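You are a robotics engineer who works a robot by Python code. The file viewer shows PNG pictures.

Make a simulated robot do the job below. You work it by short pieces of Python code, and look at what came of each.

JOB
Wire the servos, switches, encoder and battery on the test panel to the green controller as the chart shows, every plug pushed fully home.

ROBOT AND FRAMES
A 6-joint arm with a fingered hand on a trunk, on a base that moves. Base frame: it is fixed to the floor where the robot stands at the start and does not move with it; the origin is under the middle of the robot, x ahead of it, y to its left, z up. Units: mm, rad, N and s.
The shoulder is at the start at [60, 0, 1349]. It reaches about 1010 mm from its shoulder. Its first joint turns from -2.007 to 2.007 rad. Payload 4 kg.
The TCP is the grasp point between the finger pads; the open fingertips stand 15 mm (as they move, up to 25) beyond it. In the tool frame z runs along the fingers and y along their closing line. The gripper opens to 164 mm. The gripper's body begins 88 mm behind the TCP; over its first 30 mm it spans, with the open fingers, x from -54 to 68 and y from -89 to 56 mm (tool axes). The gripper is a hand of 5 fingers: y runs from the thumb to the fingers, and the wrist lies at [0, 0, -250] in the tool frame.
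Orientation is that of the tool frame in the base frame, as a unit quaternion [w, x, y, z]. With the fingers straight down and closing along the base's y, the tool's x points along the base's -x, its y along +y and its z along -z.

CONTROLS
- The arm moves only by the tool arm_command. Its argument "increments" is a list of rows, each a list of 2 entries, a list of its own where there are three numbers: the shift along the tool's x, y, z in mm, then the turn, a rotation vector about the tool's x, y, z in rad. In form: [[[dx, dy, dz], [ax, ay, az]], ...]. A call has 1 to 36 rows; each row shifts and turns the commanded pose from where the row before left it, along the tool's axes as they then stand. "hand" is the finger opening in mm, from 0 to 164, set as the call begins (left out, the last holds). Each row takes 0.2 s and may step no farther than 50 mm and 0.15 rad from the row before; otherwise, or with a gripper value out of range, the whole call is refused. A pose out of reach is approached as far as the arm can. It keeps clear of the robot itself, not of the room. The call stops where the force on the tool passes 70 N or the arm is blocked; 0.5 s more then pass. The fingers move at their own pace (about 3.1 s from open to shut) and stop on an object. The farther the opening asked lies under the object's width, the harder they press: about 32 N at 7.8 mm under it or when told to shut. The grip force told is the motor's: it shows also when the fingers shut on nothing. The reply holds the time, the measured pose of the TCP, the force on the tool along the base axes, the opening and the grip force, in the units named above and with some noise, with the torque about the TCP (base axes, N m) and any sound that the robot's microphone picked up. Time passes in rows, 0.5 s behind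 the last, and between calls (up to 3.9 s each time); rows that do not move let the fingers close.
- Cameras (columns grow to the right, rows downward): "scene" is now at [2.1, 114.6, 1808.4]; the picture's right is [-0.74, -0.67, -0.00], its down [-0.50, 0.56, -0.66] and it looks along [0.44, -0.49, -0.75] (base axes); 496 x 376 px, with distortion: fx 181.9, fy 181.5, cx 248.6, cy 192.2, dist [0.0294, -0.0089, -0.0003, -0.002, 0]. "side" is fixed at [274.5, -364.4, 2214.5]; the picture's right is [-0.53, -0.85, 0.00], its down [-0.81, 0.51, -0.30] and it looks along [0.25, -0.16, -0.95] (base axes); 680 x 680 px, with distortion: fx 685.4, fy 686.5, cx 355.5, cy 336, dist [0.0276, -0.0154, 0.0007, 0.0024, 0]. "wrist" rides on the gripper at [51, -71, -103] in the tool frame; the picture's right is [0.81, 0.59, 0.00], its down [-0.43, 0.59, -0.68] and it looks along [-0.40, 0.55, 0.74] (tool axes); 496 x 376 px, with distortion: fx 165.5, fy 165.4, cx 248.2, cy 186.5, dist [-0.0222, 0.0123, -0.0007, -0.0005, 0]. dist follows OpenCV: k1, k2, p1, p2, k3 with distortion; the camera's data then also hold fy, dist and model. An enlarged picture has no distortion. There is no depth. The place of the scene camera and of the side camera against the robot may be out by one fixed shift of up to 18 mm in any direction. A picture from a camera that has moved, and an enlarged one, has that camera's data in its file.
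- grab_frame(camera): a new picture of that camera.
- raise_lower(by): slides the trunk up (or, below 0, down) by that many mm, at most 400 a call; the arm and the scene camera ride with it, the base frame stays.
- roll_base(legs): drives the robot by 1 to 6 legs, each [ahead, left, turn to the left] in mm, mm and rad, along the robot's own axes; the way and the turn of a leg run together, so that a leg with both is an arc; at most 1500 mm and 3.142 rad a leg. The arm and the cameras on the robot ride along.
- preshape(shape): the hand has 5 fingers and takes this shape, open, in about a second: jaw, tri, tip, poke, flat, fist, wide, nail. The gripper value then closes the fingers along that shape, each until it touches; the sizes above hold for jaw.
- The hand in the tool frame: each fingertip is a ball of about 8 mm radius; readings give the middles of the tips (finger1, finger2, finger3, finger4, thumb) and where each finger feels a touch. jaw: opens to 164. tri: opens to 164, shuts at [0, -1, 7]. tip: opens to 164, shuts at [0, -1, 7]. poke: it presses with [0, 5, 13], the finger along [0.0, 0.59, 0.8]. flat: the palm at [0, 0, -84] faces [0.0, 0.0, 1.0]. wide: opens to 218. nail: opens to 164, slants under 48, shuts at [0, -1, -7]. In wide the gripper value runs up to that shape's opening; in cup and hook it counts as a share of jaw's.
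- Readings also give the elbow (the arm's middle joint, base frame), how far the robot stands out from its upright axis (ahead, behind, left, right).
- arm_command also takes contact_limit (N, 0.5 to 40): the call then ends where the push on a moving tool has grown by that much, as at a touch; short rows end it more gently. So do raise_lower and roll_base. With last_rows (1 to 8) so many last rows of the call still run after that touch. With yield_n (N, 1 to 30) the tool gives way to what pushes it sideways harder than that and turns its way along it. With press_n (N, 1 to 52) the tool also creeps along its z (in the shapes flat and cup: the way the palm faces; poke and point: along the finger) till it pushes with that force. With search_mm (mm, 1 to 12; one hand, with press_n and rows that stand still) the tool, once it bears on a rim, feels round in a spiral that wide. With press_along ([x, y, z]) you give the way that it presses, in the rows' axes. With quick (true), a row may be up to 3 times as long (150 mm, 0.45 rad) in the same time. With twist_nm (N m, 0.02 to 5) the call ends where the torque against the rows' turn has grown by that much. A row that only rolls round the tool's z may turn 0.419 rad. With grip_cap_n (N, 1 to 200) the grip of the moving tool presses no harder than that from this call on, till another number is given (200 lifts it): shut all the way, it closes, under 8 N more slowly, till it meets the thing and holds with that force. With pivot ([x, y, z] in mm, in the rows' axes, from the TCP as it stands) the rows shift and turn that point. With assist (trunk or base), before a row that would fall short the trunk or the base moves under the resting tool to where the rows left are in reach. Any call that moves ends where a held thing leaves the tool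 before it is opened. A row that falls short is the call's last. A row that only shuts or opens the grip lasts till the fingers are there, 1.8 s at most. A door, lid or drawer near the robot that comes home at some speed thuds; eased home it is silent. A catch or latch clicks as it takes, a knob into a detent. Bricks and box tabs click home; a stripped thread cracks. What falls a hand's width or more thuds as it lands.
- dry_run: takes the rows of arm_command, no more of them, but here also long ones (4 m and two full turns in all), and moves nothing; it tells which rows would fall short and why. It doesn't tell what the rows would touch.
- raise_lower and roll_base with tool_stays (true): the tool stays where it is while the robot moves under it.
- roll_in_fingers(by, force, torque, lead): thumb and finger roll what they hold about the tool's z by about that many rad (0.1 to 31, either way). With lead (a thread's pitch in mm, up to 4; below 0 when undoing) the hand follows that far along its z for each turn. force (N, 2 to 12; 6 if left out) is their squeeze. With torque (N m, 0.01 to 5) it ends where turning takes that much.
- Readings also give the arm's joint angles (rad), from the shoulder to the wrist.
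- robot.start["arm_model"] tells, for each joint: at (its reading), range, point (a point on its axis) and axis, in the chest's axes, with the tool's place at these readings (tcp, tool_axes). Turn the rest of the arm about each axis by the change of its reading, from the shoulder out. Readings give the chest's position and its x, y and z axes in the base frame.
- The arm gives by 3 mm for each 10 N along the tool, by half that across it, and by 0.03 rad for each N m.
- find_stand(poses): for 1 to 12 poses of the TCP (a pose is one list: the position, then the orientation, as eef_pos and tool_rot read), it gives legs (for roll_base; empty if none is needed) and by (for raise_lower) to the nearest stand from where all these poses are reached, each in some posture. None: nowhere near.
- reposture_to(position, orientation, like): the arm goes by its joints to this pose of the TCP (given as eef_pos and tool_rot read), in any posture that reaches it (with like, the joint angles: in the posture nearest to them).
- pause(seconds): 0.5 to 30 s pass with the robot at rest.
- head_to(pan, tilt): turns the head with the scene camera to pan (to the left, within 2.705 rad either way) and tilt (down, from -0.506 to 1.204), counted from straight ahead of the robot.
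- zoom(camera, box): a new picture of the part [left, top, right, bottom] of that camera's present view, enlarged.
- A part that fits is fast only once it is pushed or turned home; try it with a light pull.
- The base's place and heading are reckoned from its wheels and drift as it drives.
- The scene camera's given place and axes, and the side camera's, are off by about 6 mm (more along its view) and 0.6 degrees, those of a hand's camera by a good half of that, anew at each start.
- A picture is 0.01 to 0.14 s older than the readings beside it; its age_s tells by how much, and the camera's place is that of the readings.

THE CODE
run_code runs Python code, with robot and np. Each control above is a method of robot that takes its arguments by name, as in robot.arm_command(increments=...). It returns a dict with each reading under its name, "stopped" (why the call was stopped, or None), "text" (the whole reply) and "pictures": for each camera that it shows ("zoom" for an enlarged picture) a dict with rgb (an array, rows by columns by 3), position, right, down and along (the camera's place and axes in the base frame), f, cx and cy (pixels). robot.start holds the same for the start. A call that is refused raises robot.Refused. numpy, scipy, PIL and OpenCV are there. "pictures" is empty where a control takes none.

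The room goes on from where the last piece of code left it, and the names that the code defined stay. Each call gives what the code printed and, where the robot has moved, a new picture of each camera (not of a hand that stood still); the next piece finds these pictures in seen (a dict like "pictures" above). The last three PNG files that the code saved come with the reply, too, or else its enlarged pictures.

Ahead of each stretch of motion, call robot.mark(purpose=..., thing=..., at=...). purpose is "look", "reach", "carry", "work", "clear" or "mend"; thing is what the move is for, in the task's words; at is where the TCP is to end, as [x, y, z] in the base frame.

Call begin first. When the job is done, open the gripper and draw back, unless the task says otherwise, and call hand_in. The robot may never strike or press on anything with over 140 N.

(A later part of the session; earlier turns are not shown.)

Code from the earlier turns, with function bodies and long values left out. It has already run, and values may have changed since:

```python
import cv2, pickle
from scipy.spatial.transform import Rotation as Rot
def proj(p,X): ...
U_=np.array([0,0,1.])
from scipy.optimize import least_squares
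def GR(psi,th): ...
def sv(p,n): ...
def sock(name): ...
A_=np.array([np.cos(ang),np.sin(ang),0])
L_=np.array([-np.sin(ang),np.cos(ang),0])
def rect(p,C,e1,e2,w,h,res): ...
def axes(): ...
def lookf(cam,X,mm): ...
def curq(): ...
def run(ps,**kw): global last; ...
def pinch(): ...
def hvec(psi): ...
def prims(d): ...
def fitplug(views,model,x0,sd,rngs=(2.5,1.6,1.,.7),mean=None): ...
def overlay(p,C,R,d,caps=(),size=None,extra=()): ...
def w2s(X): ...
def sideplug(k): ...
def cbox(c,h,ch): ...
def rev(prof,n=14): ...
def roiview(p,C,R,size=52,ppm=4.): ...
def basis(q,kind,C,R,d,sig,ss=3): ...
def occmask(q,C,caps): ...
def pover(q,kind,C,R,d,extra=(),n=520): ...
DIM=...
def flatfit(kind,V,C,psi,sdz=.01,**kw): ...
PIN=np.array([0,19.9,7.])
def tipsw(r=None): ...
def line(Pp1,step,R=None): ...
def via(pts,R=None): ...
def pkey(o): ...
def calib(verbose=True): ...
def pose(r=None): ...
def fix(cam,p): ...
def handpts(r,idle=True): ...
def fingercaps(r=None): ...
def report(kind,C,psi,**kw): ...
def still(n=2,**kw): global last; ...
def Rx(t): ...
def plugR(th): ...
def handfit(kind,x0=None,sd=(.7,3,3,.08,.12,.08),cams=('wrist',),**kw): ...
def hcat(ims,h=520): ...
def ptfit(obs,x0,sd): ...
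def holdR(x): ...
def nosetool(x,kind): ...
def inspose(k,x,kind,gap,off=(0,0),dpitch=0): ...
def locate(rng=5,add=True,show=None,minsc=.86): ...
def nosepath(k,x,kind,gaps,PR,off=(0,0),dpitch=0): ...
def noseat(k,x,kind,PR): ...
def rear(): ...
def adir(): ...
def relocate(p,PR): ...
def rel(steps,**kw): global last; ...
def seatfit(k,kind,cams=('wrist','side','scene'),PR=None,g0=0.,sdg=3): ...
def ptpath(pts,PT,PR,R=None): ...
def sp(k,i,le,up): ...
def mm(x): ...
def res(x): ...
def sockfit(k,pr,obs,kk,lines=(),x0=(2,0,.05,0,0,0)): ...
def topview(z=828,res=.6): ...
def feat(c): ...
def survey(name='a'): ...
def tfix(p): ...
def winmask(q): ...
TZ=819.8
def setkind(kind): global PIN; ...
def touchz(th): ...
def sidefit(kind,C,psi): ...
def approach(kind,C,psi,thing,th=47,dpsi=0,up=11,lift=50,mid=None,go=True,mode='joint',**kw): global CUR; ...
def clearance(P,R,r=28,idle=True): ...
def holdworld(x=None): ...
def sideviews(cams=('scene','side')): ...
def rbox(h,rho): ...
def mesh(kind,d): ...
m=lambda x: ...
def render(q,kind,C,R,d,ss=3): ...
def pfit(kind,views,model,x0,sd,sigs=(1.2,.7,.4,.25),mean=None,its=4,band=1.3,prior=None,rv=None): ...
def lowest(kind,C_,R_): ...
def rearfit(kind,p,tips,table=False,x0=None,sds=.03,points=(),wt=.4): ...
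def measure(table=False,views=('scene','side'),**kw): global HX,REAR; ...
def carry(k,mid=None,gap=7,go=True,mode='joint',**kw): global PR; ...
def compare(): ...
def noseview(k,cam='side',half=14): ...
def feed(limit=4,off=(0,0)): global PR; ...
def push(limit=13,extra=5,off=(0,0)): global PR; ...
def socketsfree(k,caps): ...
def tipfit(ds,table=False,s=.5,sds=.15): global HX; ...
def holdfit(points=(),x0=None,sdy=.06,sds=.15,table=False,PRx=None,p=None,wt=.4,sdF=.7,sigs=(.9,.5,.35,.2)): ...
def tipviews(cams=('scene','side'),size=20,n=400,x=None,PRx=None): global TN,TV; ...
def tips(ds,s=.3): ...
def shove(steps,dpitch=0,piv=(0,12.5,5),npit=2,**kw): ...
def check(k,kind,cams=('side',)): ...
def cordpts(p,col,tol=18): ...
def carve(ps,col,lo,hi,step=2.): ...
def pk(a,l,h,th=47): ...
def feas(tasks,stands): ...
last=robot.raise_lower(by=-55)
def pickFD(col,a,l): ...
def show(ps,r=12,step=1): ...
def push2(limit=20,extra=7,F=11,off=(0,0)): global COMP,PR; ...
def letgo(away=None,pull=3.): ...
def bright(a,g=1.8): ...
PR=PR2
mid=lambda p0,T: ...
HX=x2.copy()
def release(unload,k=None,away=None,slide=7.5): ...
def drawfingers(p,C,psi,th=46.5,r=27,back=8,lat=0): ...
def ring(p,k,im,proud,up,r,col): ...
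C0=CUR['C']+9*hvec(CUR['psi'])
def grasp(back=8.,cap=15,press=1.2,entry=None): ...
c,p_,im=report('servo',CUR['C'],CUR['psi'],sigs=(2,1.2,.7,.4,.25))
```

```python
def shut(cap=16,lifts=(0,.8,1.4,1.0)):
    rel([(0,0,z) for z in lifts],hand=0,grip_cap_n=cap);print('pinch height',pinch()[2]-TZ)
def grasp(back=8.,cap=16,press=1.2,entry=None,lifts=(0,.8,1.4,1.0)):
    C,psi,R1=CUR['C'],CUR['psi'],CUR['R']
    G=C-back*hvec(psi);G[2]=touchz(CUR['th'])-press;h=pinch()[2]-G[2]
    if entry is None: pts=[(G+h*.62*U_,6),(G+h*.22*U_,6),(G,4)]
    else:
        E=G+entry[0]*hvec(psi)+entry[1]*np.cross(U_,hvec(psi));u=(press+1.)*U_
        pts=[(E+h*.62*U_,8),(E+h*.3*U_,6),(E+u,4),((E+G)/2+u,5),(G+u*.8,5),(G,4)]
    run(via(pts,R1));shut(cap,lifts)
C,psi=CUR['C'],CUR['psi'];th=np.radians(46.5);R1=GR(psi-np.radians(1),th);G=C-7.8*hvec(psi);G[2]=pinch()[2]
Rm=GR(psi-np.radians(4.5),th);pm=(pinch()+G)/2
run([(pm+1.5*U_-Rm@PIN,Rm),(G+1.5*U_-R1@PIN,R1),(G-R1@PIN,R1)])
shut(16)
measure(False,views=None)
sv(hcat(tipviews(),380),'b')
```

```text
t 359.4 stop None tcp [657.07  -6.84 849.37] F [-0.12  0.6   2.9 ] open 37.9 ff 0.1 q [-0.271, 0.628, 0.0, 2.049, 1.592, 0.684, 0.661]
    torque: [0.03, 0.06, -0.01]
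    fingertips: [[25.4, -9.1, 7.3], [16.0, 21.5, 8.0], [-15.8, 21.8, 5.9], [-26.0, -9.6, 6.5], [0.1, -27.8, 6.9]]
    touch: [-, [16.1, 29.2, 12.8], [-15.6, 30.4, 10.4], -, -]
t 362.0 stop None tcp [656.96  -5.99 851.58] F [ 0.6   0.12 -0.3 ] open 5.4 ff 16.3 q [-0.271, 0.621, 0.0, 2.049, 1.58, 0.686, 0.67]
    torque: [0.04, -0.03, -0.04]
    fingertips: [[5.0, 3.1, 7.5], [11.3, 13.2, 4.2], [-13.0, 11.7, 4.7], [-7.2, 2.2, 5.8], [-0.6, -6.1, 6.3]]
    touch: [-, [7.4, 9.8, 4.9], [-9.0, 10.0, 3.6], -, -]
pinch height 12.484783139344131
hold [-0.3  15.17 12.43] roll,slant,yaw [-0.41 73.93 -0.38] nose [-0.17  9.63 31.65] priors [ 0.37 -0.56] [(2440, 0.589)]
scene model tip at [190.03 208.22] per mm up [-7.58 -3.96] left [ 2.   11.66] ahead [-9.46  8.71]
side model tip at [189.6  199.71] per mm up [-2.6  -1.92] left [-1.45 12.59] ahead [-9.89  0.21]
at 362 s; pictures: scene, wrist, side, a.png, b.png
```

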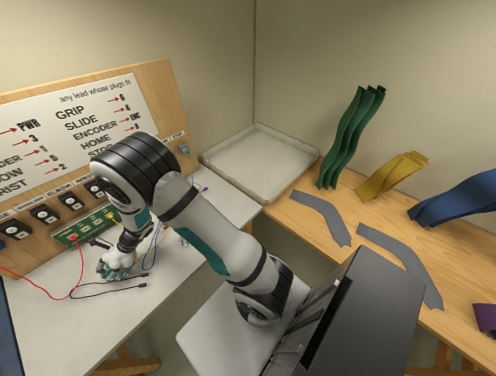

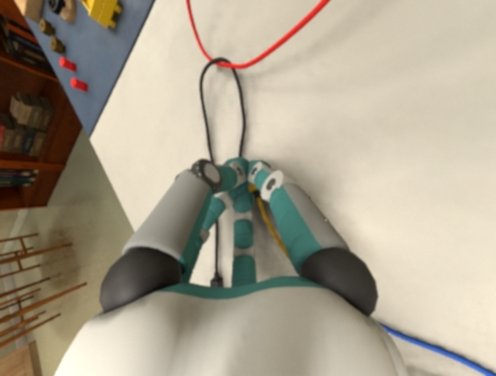

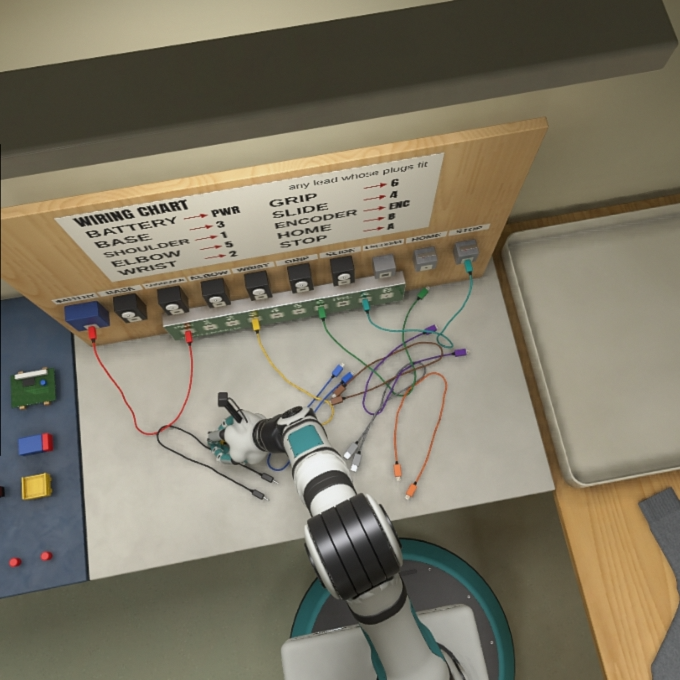

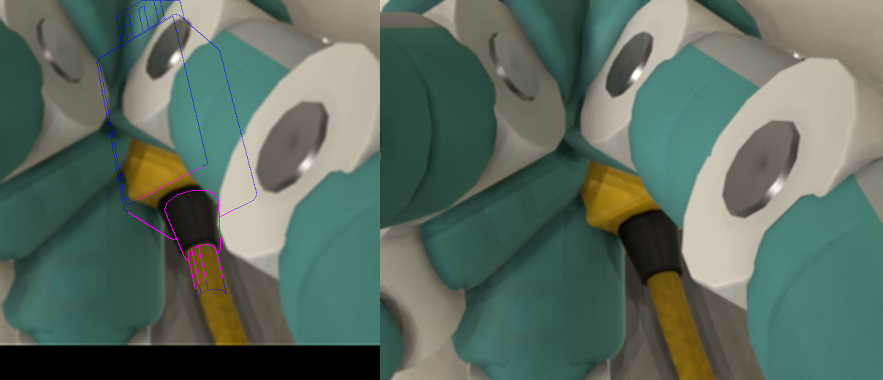

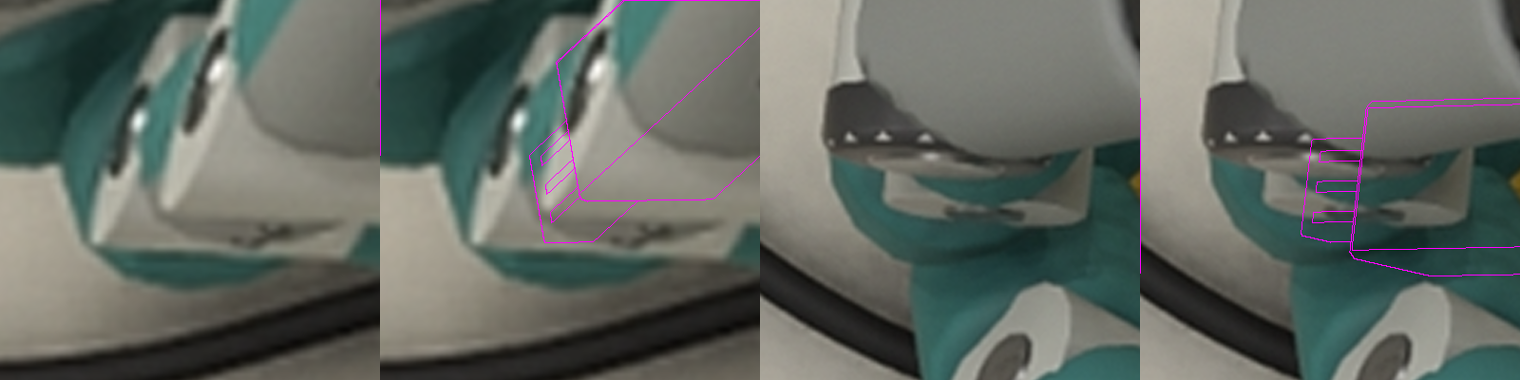

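```python
q0=tfix(rear());R_=holdR(HX);q=roiview(q0,HX[:3]-R_[:,0]*15,R_,size=22,ppm=32)
im=bright(q['rgb'],1.5);m=winmask(q).astype(np.uint8);cs,_=cv2.findContours(m,cv2.RETR_LIST,cv2.CHAIN_APPROX_NONE);im2=pover(q,'servo',HX[:3],R_,DIM['servo'],n=704);cv2.drawContours(im2,cs,-1,(255,255,255),1)
sv(hcat([im,im2],704),'a')
```

```text
at 362 s; pictures: a.png
```

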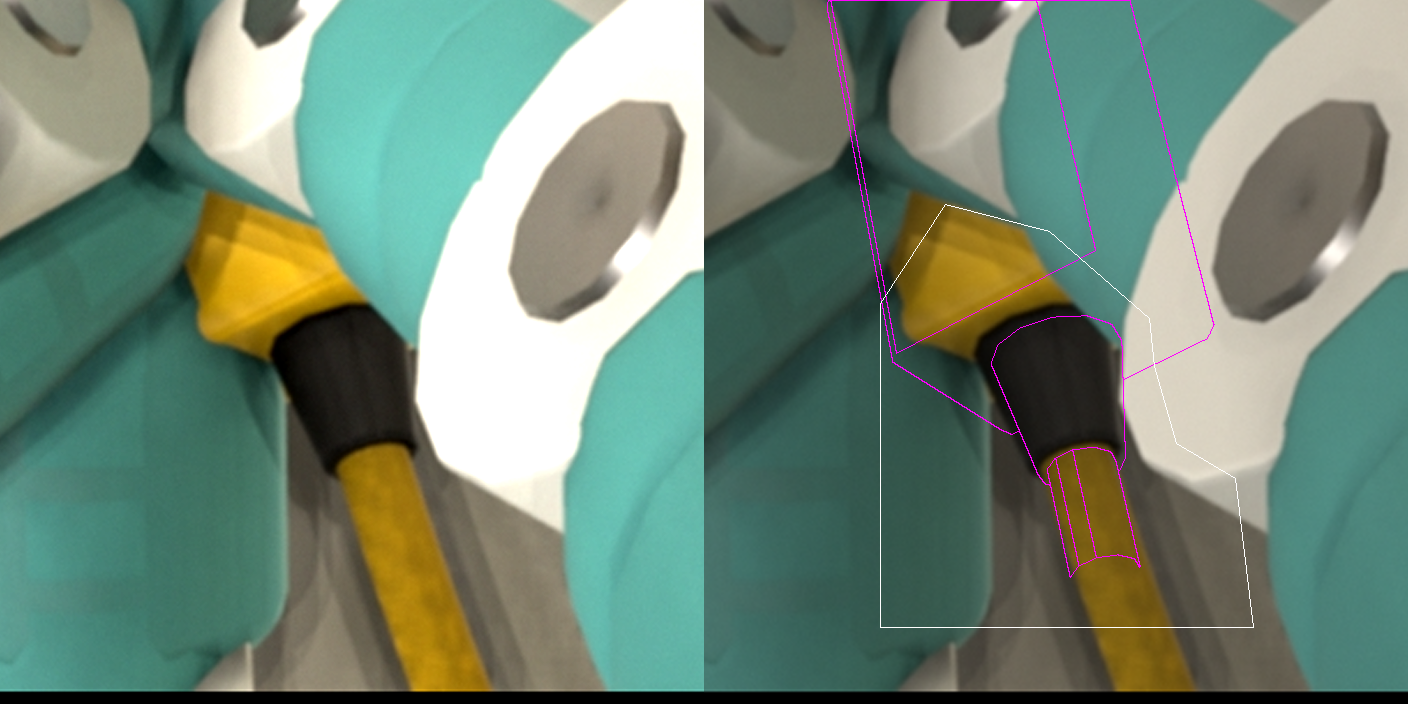

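```python
def rearmask(q,kind,C,R):
    hsv=cv2.cvtColor(cv2.GaussianBlur(q['rgb'],(0,0),.7),cv2.COLOR_RGB2HSV).astype(float);n=q['rgb'].shape[:2];ppm=q['ppm']
    def sil(V,gr):
        m=np.zeros(n,np.uint8);cv2.fillConvexPoly(m,cv2.convexHull(np.round(proj(q,C+V@R.T)).astype(np.int32)),1)
        return cv2.distanceTransform(1-m,cv2.DIST_L2,3)<=gr*ppm
    parts=mesh(kind,DIM[kind])[0];body=sil(parts[1][0],2.2);boot=sil(parts[2][0],.25)
    teal=(np.abs(hsv[...,0]-84)<12)&(hsv[...,1]>55)&(hsv[...,2]>18)
    pale=(hsv[...,1]<60)&(hsv[...,2]>(150 if kind=='usb' else 85))
    bad=body&(teal|pale)&~boot
    bad=cv2.dilate(bad.astype(np.uint8),np.ones((3,3),np.uint8))>0
    return ~bad
def holdfit(points=(),x0=None,sdy=.04,sds=.15,table=False,PRx=None,p=None,wt=.5,sdF=1.5,sigs=(.7,.4,.25,.15),rounds=2,sdx=.4):
    kind=CUR['kind'];p=p or rear();q0=tfix(p);P,R=PRx or pose();t=np.array(last['fingertips']);F=((t[0]+t[3])/2+np.array([0,2.5,7.]))/2;H=DIM[kind][2]
    m=lambda x:(x[:3],holdR(x),DIM[kind])
    def prior(x):
        C_,R_,_=m(x);o=[((F-C_)@R_[:,2]-H/2-(7.7 if kind in('servo','usb') else 6.9))/sdF,((C_-R_[:,0]*7)[0]-.1-.3*(t[1,0]+t[2,0])/2)/sdx]
        if table: o.append((lowest(kind,P+R@C_,R@R_)-TZ)/.5)
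        for pic,X,uv,s in points: 
            Y=P+R@(C_+R_@np.array(X));o+=list((proj(pic,Y)-uv)/pic['f']*np.linalg.norm(Y-pic['position'])/s)
        return o
    def rv(p,C,R):
        q=roiview(p,C-R[:,0]*17,R,size=24,ppm=9);q['ok']&=winmask(q)&rearmask(q,kind,C,R);return q
    x=HX if x0 is None else x0;mean=np.array([0,15,12,0,x[4],0])
    for it in range(rounds): x,e,s_,Qs=pfit(kind,[(q0,(),wt)],m,x,[2,5,5,.03,sds,sdy],sigs=sigs[:2] if it<rounds-1 else sigs[1:],mean=mean,prior=prior,rv=rv)
    print('hold',x[:3],'roll,slant,yaw',np.degrees(x[3:]),'nose',nosetool(x,kind),'priors',np.array(prior(x)),e,'low',round(lowest(kind,P+R@x[:3],R@holdR(x))-TZ,2),'sd',s_[:3],np.degrees(s_[3:]))
    return x,pover(Qs[0],kind,*m(x))
ims=[]
for s0 in (68,74,79):
    x0=HX.copy();x0[4]=np.radians(s0);x0[:3]=HX[:3]-holdR(HX)[:,0]*14+holdR(x0)[:,0]*14
    x,im=holdfit((),x0);ims.append(im)
sv(hcat(ims,520),'a')
```

```text
hold [-0.37 12.85 11.42] roll,slant,yaw [ 1.04 69.98  1.19] nose [-0.79  6.01 30.21] priors [-1.32 -0.18] [(3614, 0.259)] low 4.78 sd [0.19 0.08 0.11] [1.36 0.37 0.52]
hold [-0.34 13.26 11.52] roll,slant,yaw [-0.25 71.44  1.25] nose [-0.78  6.89 30.47] priors [-1.05 -0.08] [(3679, 0.286)] low 4.06 sd [0.18 0.09 0.12] [1.3  0.37 0.52]
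hold [-0.41 13.9  11.69] roll,slant,yaw [-2.25 73.55  1.48] nose [-0.93  8.24 30.86] priors [-0.64 -0.19] [(3688, 0.308)] low 2.76 sd [0.19 0.1  0.14] [1.3  0.41 0.54]
at 362 s; pictures: a.png
```

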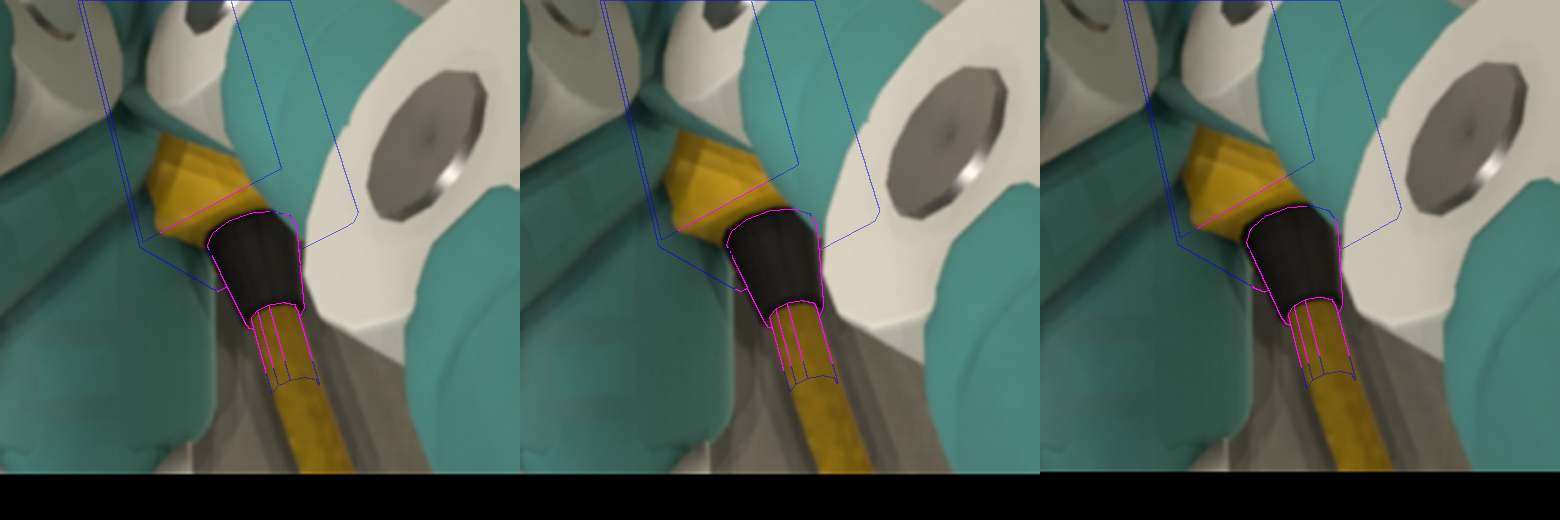

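```python
HX=x.copy();HX[3]=0;REAR=rear()
mid=lambda p0,T:[p0+150*U_,T-130*A_+20*U_-10*L_]
ps=carry('BASE',mid=mid,gap=9,go=False,s0=.12,s1=.9);show(ps,12,3)
```

```text
plan: 18 rows, margin 0.47 (end 0.61), max dq 0.03, table 6.8 (mid 48.7), panel 17.6, pitch -8..24, q end [-0.75  0.72  0.    1.59  1.21 -0.8   2.34]
every row is in reach
[655. -14. 839.] [ 15. 144.] head 78 pitch -27 roll 1 [-0.27  0.61  0.    2.06  1.57  0.68  0.68]
[665.  -2. 919.] [ 94. 153.] head 70 pitch -30 roll -3 [-0.35  0.39  0.    2.09  1.44  0.53  0.99]
[689.  23. 970.] [143. 154.] head 46 pitch -31 roll -9 [-0.53  0.28  0.    2.08  1.37  0.12  1.41]
[720.  47. 996.] [166. 132.] head 26 pitch -23 roll -11 [-0.67  0.33  0.    2.02  1.3  -0.26  1.79]
[ 760.   68. 1008.] [175.  99.] head 11 pitch -11 roll -7 [-0.76  0.46  0.    1.89  1.25 -0.6   2.14]
[ 821.   86. 1009.] [170.  44.] head 0 pitch 0 roll 0 [-0.78  0.67  0.    1.68  1.21 -0.83  2.37]
at 362 s; pictures: scene, wrist, side, 1247_zoom.png
```

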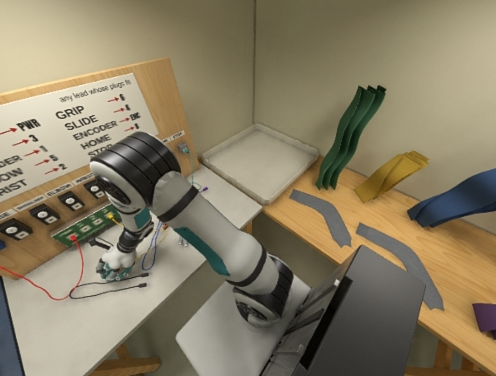

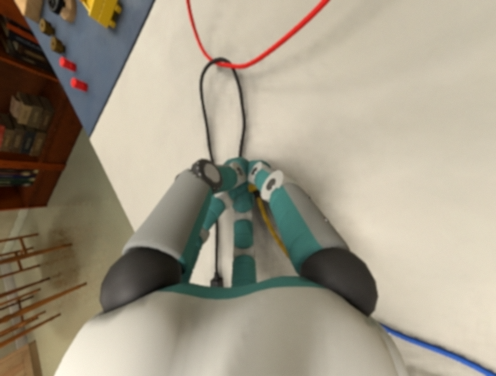

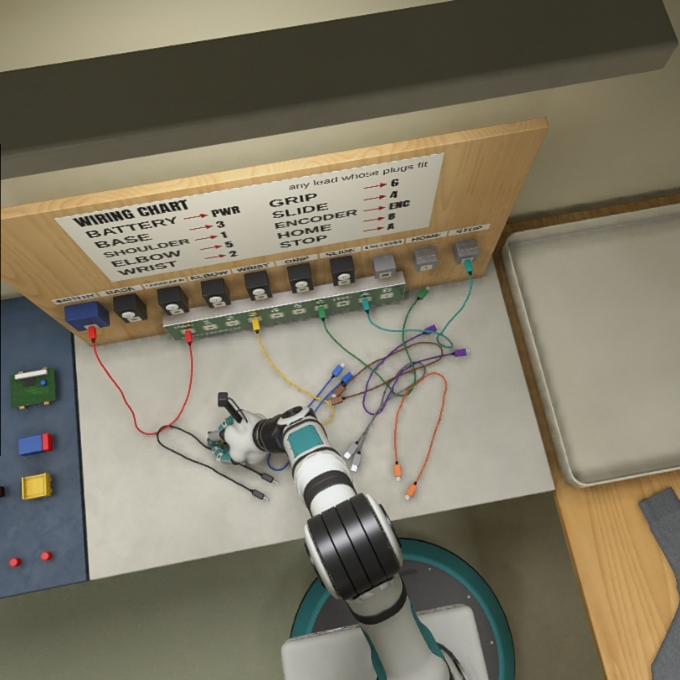

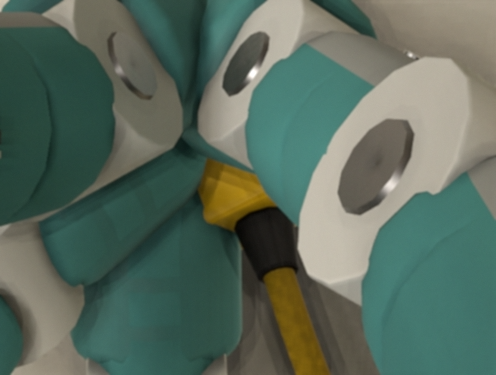

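```python
ps=carry('BASE',mid=mid,gap=9,go=True,s0=.12,s1=.9)
x,im=holdfit((),HX,PRx=PR,sds=.1)
sv(hcat([im]+[bright(i,1.4) for i in tipviews(('side',),size=12,n=520,x=x,PRx=PR)],520),'b')
```

```text
plan: 18 rows, margin 0.47 (end 0.61), max dq 0.03, table 6.8 (mid 48.7), panel 17.6, pitch -8..24, q end [-0.75  0.72  0.    1.59  1.21 -0.8   2.34]
every row is in reach
t 366.2 stop None tcp [ 845.1    88.69 1027.15] F [-0.42 -0.59  0.4 ] open 5.4 ff 16.0 q [-0.747, 0.719, 0.0, 1.59, 1.21, -0.801, 2.342]
    torque: [-0.01, 0.0, 0.0]
    fingertips: [[5.0, 3.1, 7.5], [11.3, 13.2, 4.2], [-13.0, 11.7, 4.7], [-7.2, 2.2, 5.8], [-0.6, -6.1, 6.3]]
    touch: [-, -, [-8.4, 10.3, 4.6], -, -]
located by ['1', '2', 'SHOULDER', 'ELBOW'] shift [0.02 0.03 0.49] turn mrad [ 0.6   0.51 -0.68] sd [0.33 0.23 0.29] chi 0.2
nose in, left, up [-8.87 -0.68  0.4 ] yaw, pitch [-0.07  0.09]
hold [-0.27 15.46 11.72] roll,slant,yaw [ 0.03 78.17  0.88] nose [-0.58 11.36 31.29] priors [ 0.28 -0.01] [(3740, 0.42)] low 183.29 sd [0.33 0.23 0.3 ] [1.55 0.78 0.97]
side model tip at [258.47 241.98] per mm up [-6.03 -6.13] left [-19.36   3.18] ahead [ -1.03 -17.51]
at 366 s; pictures: scene, wrist, side, a.png, b.png
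```

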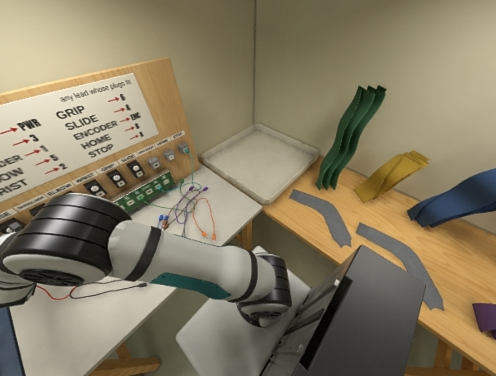

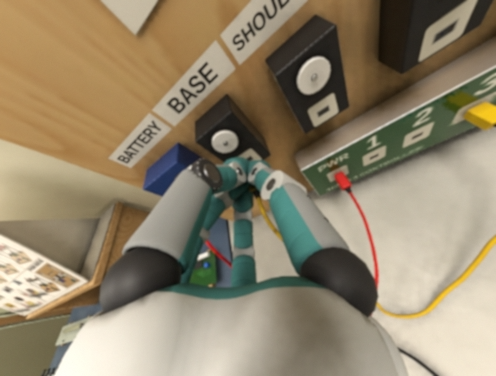

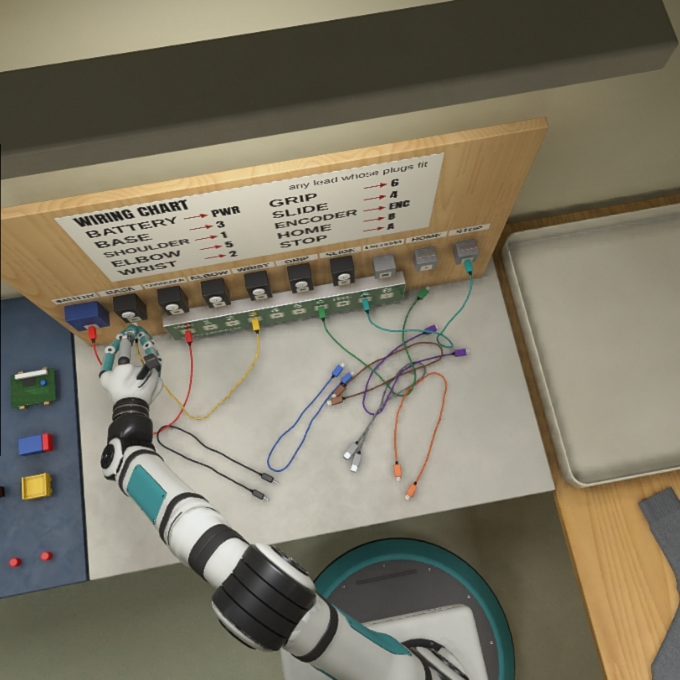

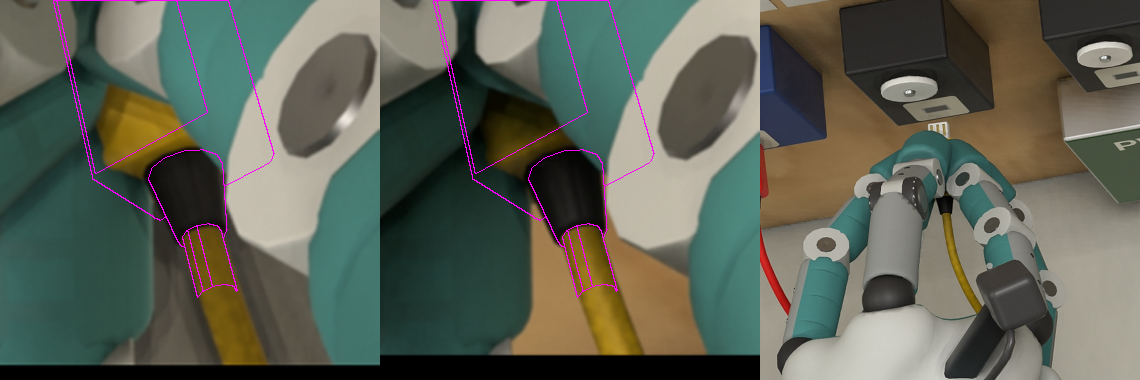

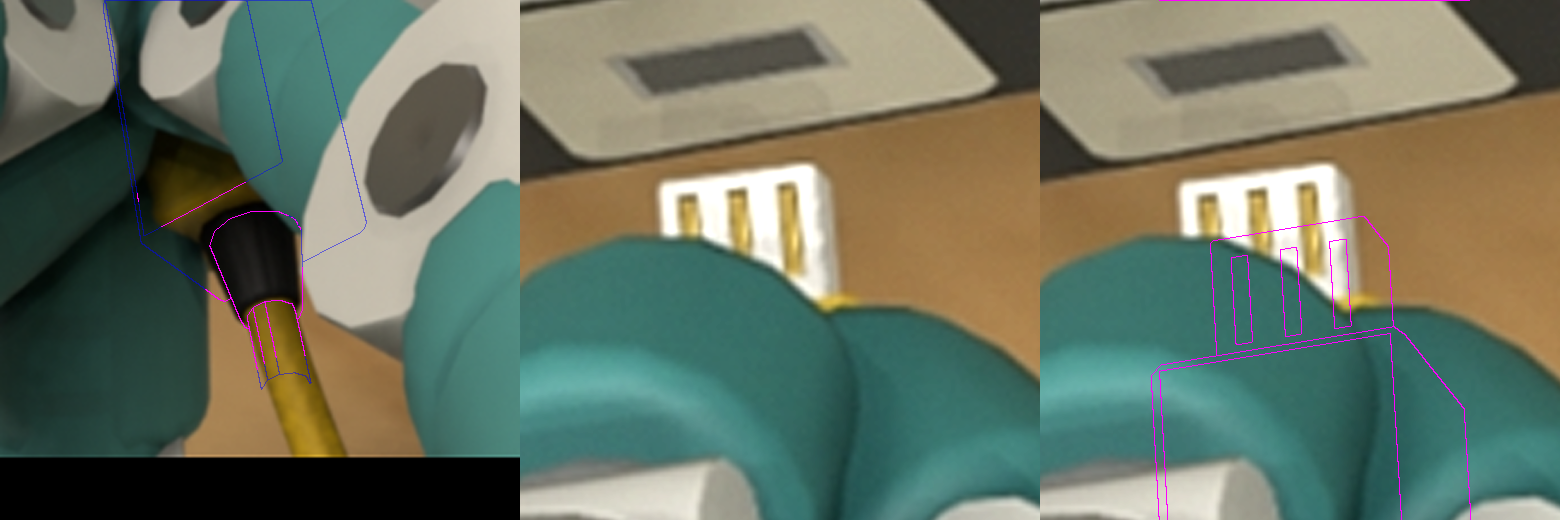

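```python
PT=tips({'side':(-33,-53)},.15)
def reslant(x,s):
    x0=x.copy();x0[4]=np.radians(s);x0[:3]=x[:3]-holdR(x)[:,0]*14+holdR(x0)[:,0]*14;return x0
ims=[];xs=[]
for s0 in (66,70):
    x2,im=holdfit(PT,reslant(HX,s0),PRx=PR,sds=.1,sdF=2.5,rounds=3);ims.append(im);xs.append(x2);noseat('BASE',x2,'servo',PR)
sv(hcat(ims+[bright(tipviews(('side',),size=12,n=520,x=xs[1],PRx=PR)[1],1.4)],520),'b')
```

```text
hold [-0.21 12.43 11.5 ] roll,slant,yaw [-0.68 68.    0.01] nose [-0.21  4.93 30.04] priors [-0.92 -0.14  0.1   0.25] [(3585, 0.348)] low 186.03 sd [0.1  0.16 0.16] [1.44 0.47 0.27]
nose in, left, up [-8.75 -1.41  3.8 ] yaw, pitch [-1.55  5.63]
hold [-0.21 12.44 11.51] roll,slant,yaw [-0.63 68.25  0.09] nose [-0.24  5.03 30.08] priors [-0.92 -0.12  0.1   0.41] [(3563, 0.355)] low 186.07 sd [0.1  0.15 0.16] [1.46 0.46 0.27]
nose in, left, up [-8.74 -1.38  3.7 ] yaw, pitch [-1.47  5.38]
side model tip at [257.76 241.35] per mm up [-5.91 -6.02] left [-18.84   2.91] ahead [ -1.74 -18.14]
at 366 s; pictures: b.png
```

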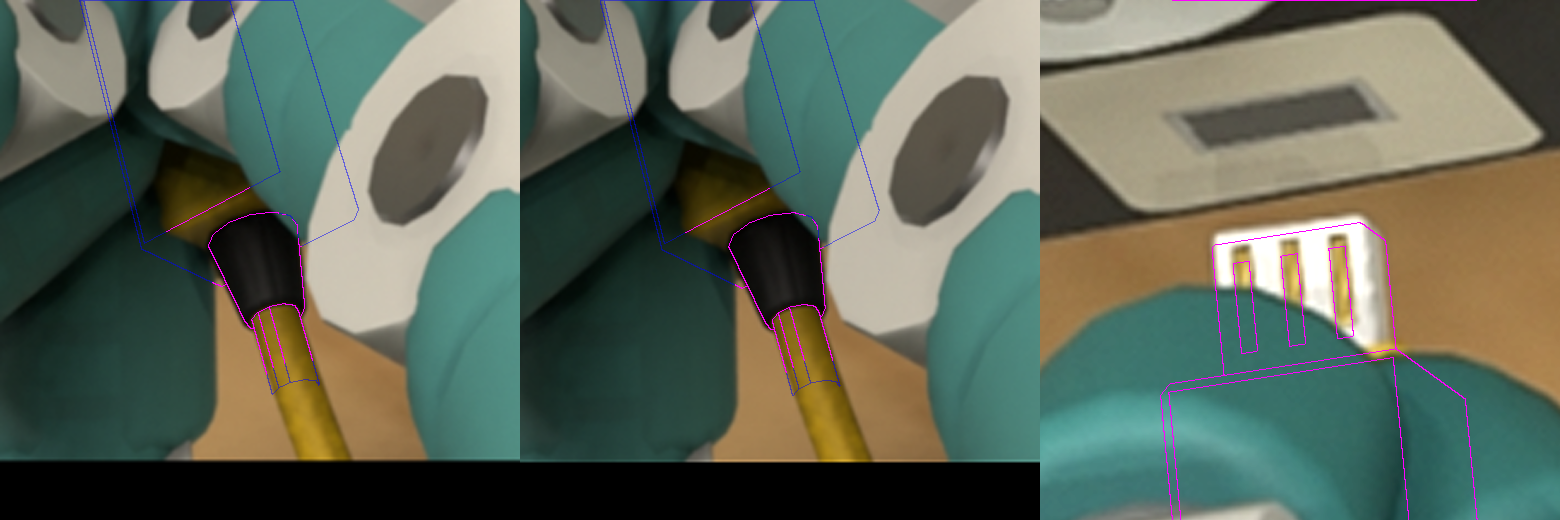

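```python
x2,im=holdfit(tips({'side':(0,-9)},.12),xs[1],PRx=PR,sds=.1,sdF=2.5,rounds=2)
HX=x2.copy();HX[3]=0;REAR=rear()
def feed(limit=4,off=(0,0),dpitch=0,upto=None):
    global PR
    k,kind=CUR['k'],CUR['kind'];nl=DIM[kind][4];d=noseat(k,HX,kind,PR);g0=-d[0]
    robot.mark(purpose='work',thing=CUR['thing']+' into socket '+k,at=inspose(k,HX,kind,-nl)[0].tolist())
    gaps=[g for g in (6.5,5,3.5) if g<g0-.8]+[2.3,1.2,0,-1.2]+list(np.arange(-2.5,-(upto or nl+1.6),-1.5))
    ps=nosepath(k,HX,kind,gaps,PR,off=off,dpitch=dpitch)
    P,R=pose();w=Rot.from_matrix(ps[0][1]@R.T).as_rotvec()
    if np.linalg.norm(w)>.05:
        Rm=Rot.from_rotvec(w/2).as_matrix()@R;n=nosetool(HX,kind);ps=[((P+R@n+ps[0][0]+ps[0][1]@n)/2-Rm@n,Rm)]+ps
    run(ps,contact_limit=limit)
    PR=locate();return noseat(k,HX,kind,PR)
d=feed(limit=4,dpitch=np.radians(2.));compare()
```

```text
hold [-0.19 12.23 11.68] roll,slant,yaw [-0.25 66.5  -0.57] nose [ 0.01  4.25 30.02] priors [-0.97 -0.26  0.07  0.44] [(3528, 0.35)] low 185.94 sd [0.09 0.15 0.15] [1.52 0.45 0.24]
nose in, left, up [-8.59 -1.64  4.46] yaw, pitch [-2.13  7.13]
t 368.9 stop stopped in row 10: the force on the tool changed by as much as was asked; the commanded pose now lies on the row's line, as far along as the tool got tcp [ 855.68   91.75 1025.51] F [-1.59 -0.61  0.8 ] open 5.4 ff 16.0 q [-0.719, 0.707, 0.0, 1.555, 1.304, -0.681, 2.21]
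    torque: [-0.03, 0.02, -0.03]
    fingertips: [[5.0, 3.1, 7.5], [11.3, 13.2, 4.2], [-13.0, 11.7, 4.7], [-7.2, 2.0, 5.2], [-0.6, -6.1, 6.3]]
    touch: [-, -, [-9.6, 9.8, 3.9], -, -]
    stopped in row 10: the force on the tool changed by as much as was asked; the commanded pose now lies on the row's line, as far along as the tool got
located by ['1', '2', 'SHOULDER'] shift [-0.73 -1.47 -0.03] turn mrad [ 0.85  0.04 -0.58] sd [0.44 0.3  0.56] chi 0.14
nose in, left, up [-0.01  0.83 -0.17] yaw, pitch [0.12 1.9 ]
at 369 s; pictures: scene, wrist, side, a.png
```

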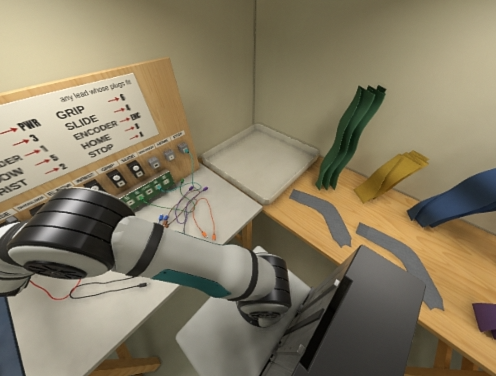

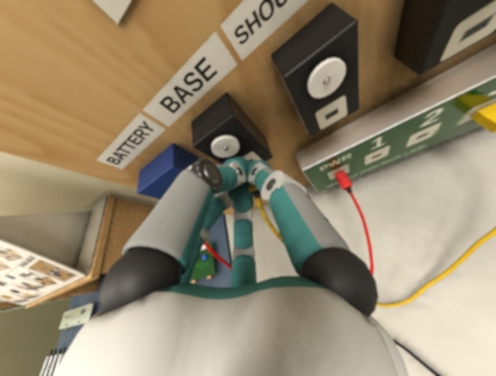

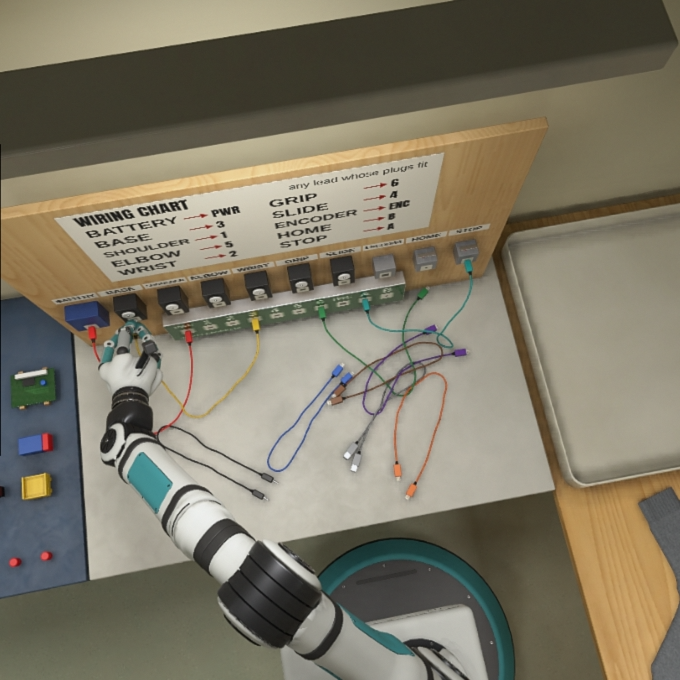

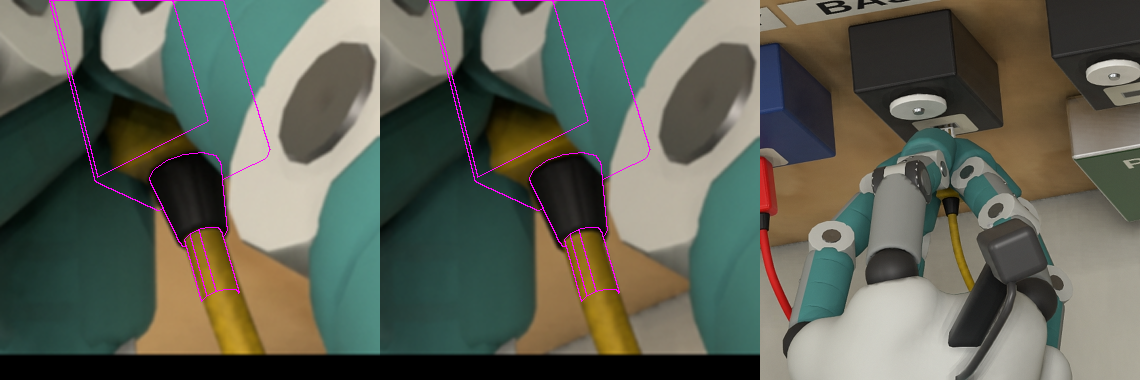

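```python
def rimview(k=None,cam='side',half=9):
    k=k or CUR['k'];a,l=axes();S=sock(k);p=lookf(cam,S,12);res=2*half/700
    im,xs,ys=rect(p,S,-l,-U_,2*half,2*half,res);im=bright(im,1.3);kind=CUR['kind'];w,h=DIM[kind][5]/2,DIM[kind][6]/2
    px=lambda x,y:(int(round((x-xs[0])/res)),int(round((y-ys[0])/res)))
    im2=im.copy();cv2.rectangle(im2,px(-w,-h),px(w,h),(255,0,255),1)
    for t in range(-8,9):
        cv2.line(im2,px(t,-half),px(t,-half+.4+.4*(t%2==0)),(255,0,0),1);cv2.line(im2,px(-half,t),px(-half+.4+.4*(t%2==0),t),(255,0,0),1)
    print('px per mm',1/res,'centre',px(0,0));return [im2,bright(tipviews((cam,),size=10,n=700,PRx=PR)[0],1.3)]
sv(hcat(rimview(),700),'a')
```

```text
px per mm 38.88888888888889 centre (350, 350)
side model tip at [346.72 323.61] per mm up [-8.66 -8.92] left [-27.45   4.97] ahead [ -2.78 -25.88]
at 369 s; pictures: a.png
```

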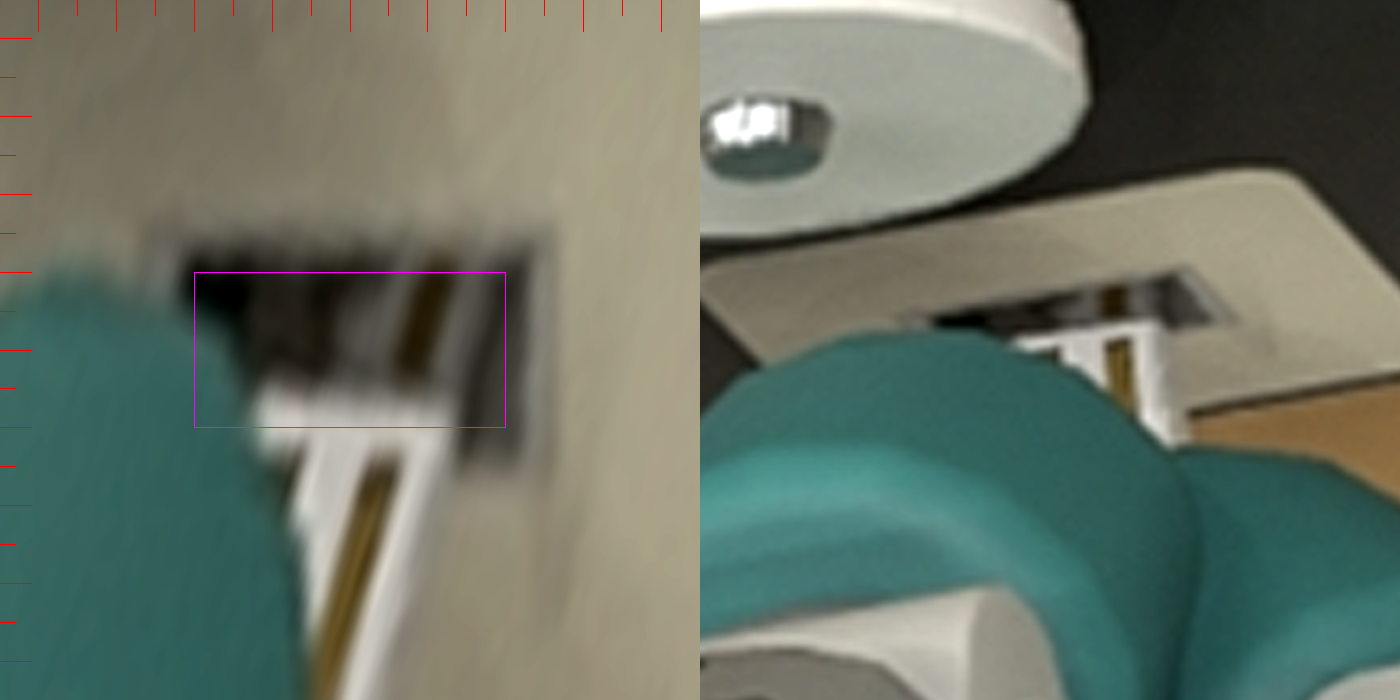

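```python
def rimfix(left,up,depth=0.):
    global HX
    k,kind=CUR['k'],CUR['kind'];a,l=axes();x=HX.copy();rearpt=x[:3]-holdR(x)[:,0]*14
    def mk(y):
        z=x.copy();z[4]+=y[0];z[5]+=y[1];z[:3]=rearpt+holdR(z)[:,0]*(14+y[2]);return z
    f=lambda y:PR[0]+PR[1]@nosetool(mk(y),kind)-(sock(k)+depth*a+left*l+up*U_)
    HX=mk(least_squares(f,np.zeros(3)).x);print('hold',HX[:3],np.degrees(HX[3:]))
def refeed(limit=4,dpitch=0,upto=None):
    global PR
    k,kind=CUR['k'],CUR['kind'];nl=DIM[kind][4];d=noseat(k,HX,kind,PR);p0=np.arcsin((PR[1]@holdR(HX))[2,0])
    ps=nosepath(k,HX,kind,[1.8-d[0]],PR,off=d[1:],dpitch=p0)+nosepath(k,HX,kind,[2.2],PR,off=d[1:]/2,dpitch=(p0+dpitch)/2)
    ps+=nosepath(k,HX,kind,[2.,1.2,0,-1.2]+list(np.arange(-2.5,-(upto or nl+1.6),-1.5)),PR,dpitch=dpitch)
    run(ps,contact_limit=limit)
    PR=locate();return noseat(k,HX,kind,PR)
rimfix(1.0,-2.8)
d=refeed(dpitch=np.radians(1.5));compare()
```

```text
hold [-0.27 13.23 12.09] [ 0.   70.93 -0.24]
nose in, left, up [-0.   1.  -2.8] yaw, pitch [ 0.41 -2.53]
t 371.2 stop stopped in row 9: the force on the tool changed by as much as was asked; the commanded pose now lies on the row's line, as far along as the tool got tcp [ 854.85   88.66 1025.15] F [-0.56  1.18  0.8 ] open 5.4 ff 16.4 q [-0.723, 0.719, 0.0, 1.578, 1.19, -0.744, 2.334]
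    torque: [-0.01, 0.01, -0.01]
    fingertips: [[5.0, 3.1, 7.5], [11.3, 13.2, 4.2], [-13.0, 11.7, 4.7], [-7.2, 2.0, 5.2], [-0.6, -6.1, 6.3]]
    touch: [-, -, [-9.0, 9.4, 3.5], -, -]
    stopped in row 9: the force on the tool changed by as much as was asked; the commanded pose now lies on the row's line, as far along as the tool got
located by ['1', '2', 'SHOULDER'] shift [ 0.23 -0.13  1.61] turn mrad [ 0.87  0.46 -0.74] sd [0.47 0.3  0.56] chi 0.24
nose in, left, up [ 1.31 -0.72  0.39] yaw, pitch [0.02 1.51]
at 371 s; pictures: scene, wrist, side, a.png
```

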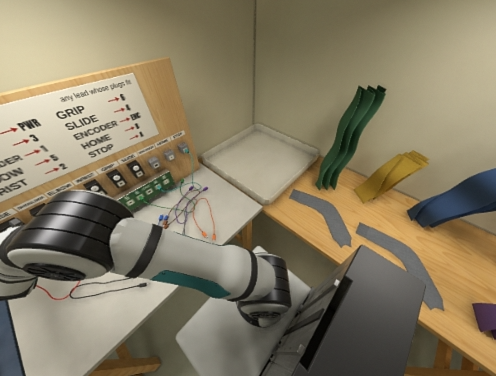

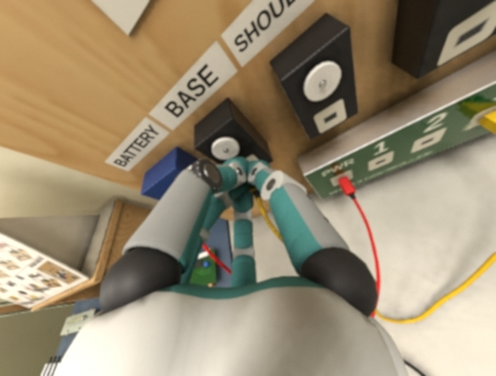

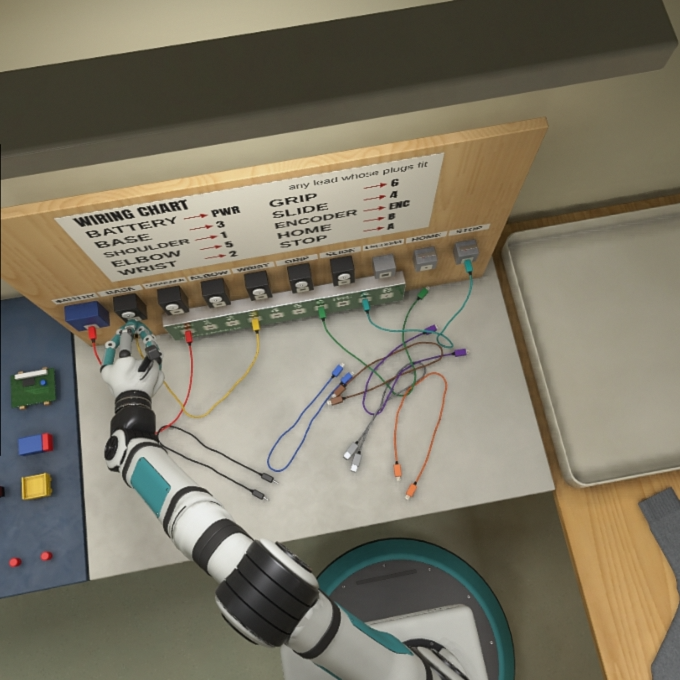

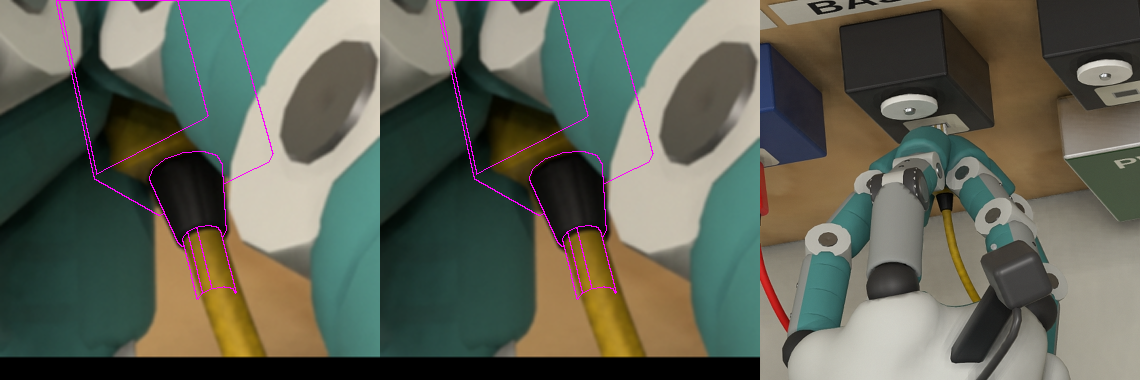

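```python
sv(hcat(rimview(),700),'a')
```

```text
px per mm 38.88888888888889 centre (350, 350)
side model tip at [346.81 323.65] per mm up [-8.64 -8.96] left [-27.58   4.82] ahead [ -2.68 -25.84]
at 371 s; pictures: a.png
```

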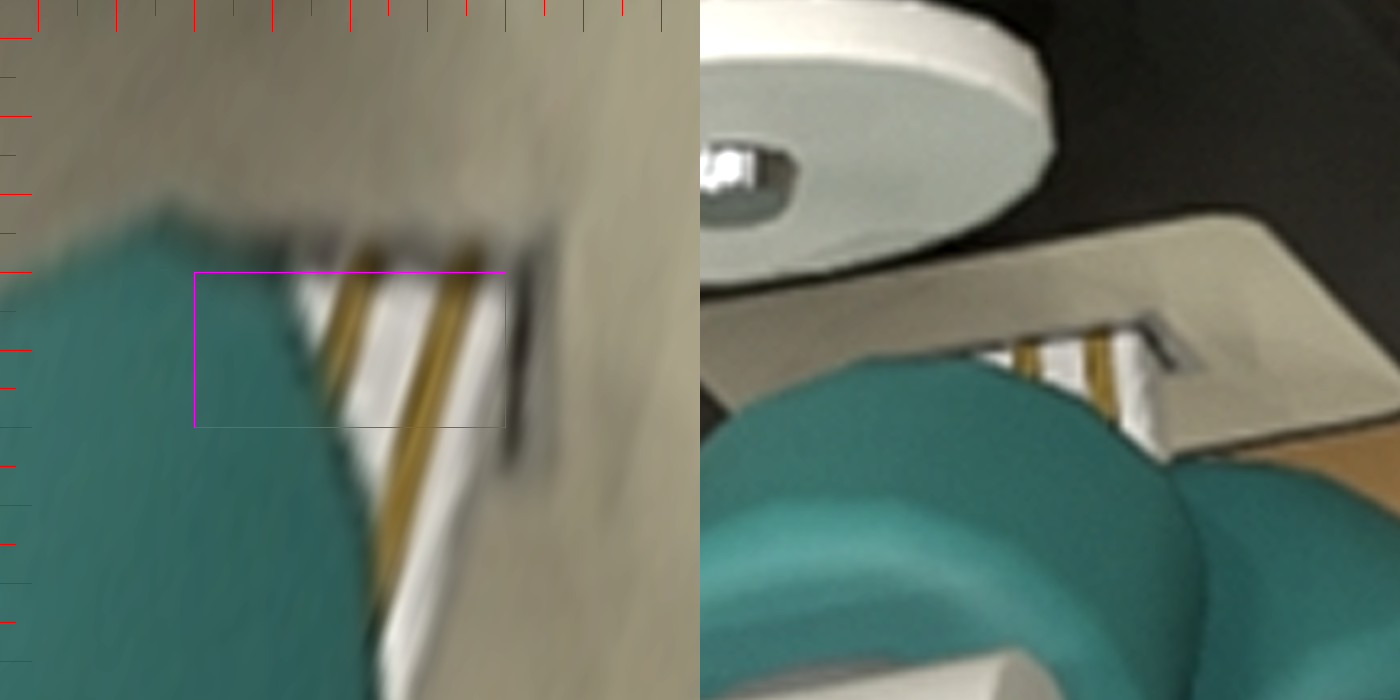

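```python
def push2(limit=20,extra=7,F=11,off=(0,0),dpitch=0,flat=0,f0=2.,f1=6.5):
    global PR,COMP
    k,kind=CUR['k'],CUR['kind'];nl=DIM[kind][4];d0=noseat(k,HX,kind,PR)[0];q1=curq()[0];a,l=axes()
    ds=np.arange(d0+1.3,nl+extra+.1,1.3);ps=[];COMP=np.array([.11*np.sin(2*q1),-.08])*F
    t=np.array(last['fingertips']);piv=(t[1]+t[2])/2+[0,-1.5,0]
    for d in ds:
        u=min(1,(d-d0)/6.);(P,R),=nosepath(k,HX,kind,[-d],PR,off=np.array(off)+COMP*u,dpitch=dpitch)
        R2=Rot.from_rotvec(-l*flat*np.clip((d-d0-f0)/(f1-f0),0,1)).as_matrix()@R;ps.append((P+R@piv-R2@piv,R2))
    run(ps,contact_limit=limit)
    PR=locate();return noseat(k,HX,kind,PR)
push2(extra=6,dpitch=np.radians(1.5),flat=np.radians(7),off=(-.3,.2));compare()
```

```text
nose in, left, up [ 1.31 -0.72  0.39] yaw, pitch [0.02 1.51]
t 373.2 stop None tcp [ 862.53   88.83 1026.38] F [-8.88  1.08  1.9 ] open 5.5 ff 16.1 q [-0.723, 0.773, 0.0, 1.573, 1.035, -0.852, 2.464]
    torque: [0.06, 0.1, -0.02]
    fingertips: [[3.9, 3.2, 7.3], [10.7, 12.1, 3.5], [-13.0, 11.7, 4.7], [-7.2, 2.0, 5.2], [-0.6, -6.1, 6.3]]
    touch: [-, -, [-9.1, 8.7, 3.7], -, -]
    heard: snap
located by ['1', '2', 'SHOULDER'] shift [-0.6  -0.52  0.2 ] turn mrad [ 0.45  0.39 -0.78] sd [0.46 0.29 0.46] chi 0.17
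nose in, left, up [ 9.85 -1.    3.63] yaw, pitch [0.14 8.42]
at 373 s; pictures: scene, wrist, side, a.png
```

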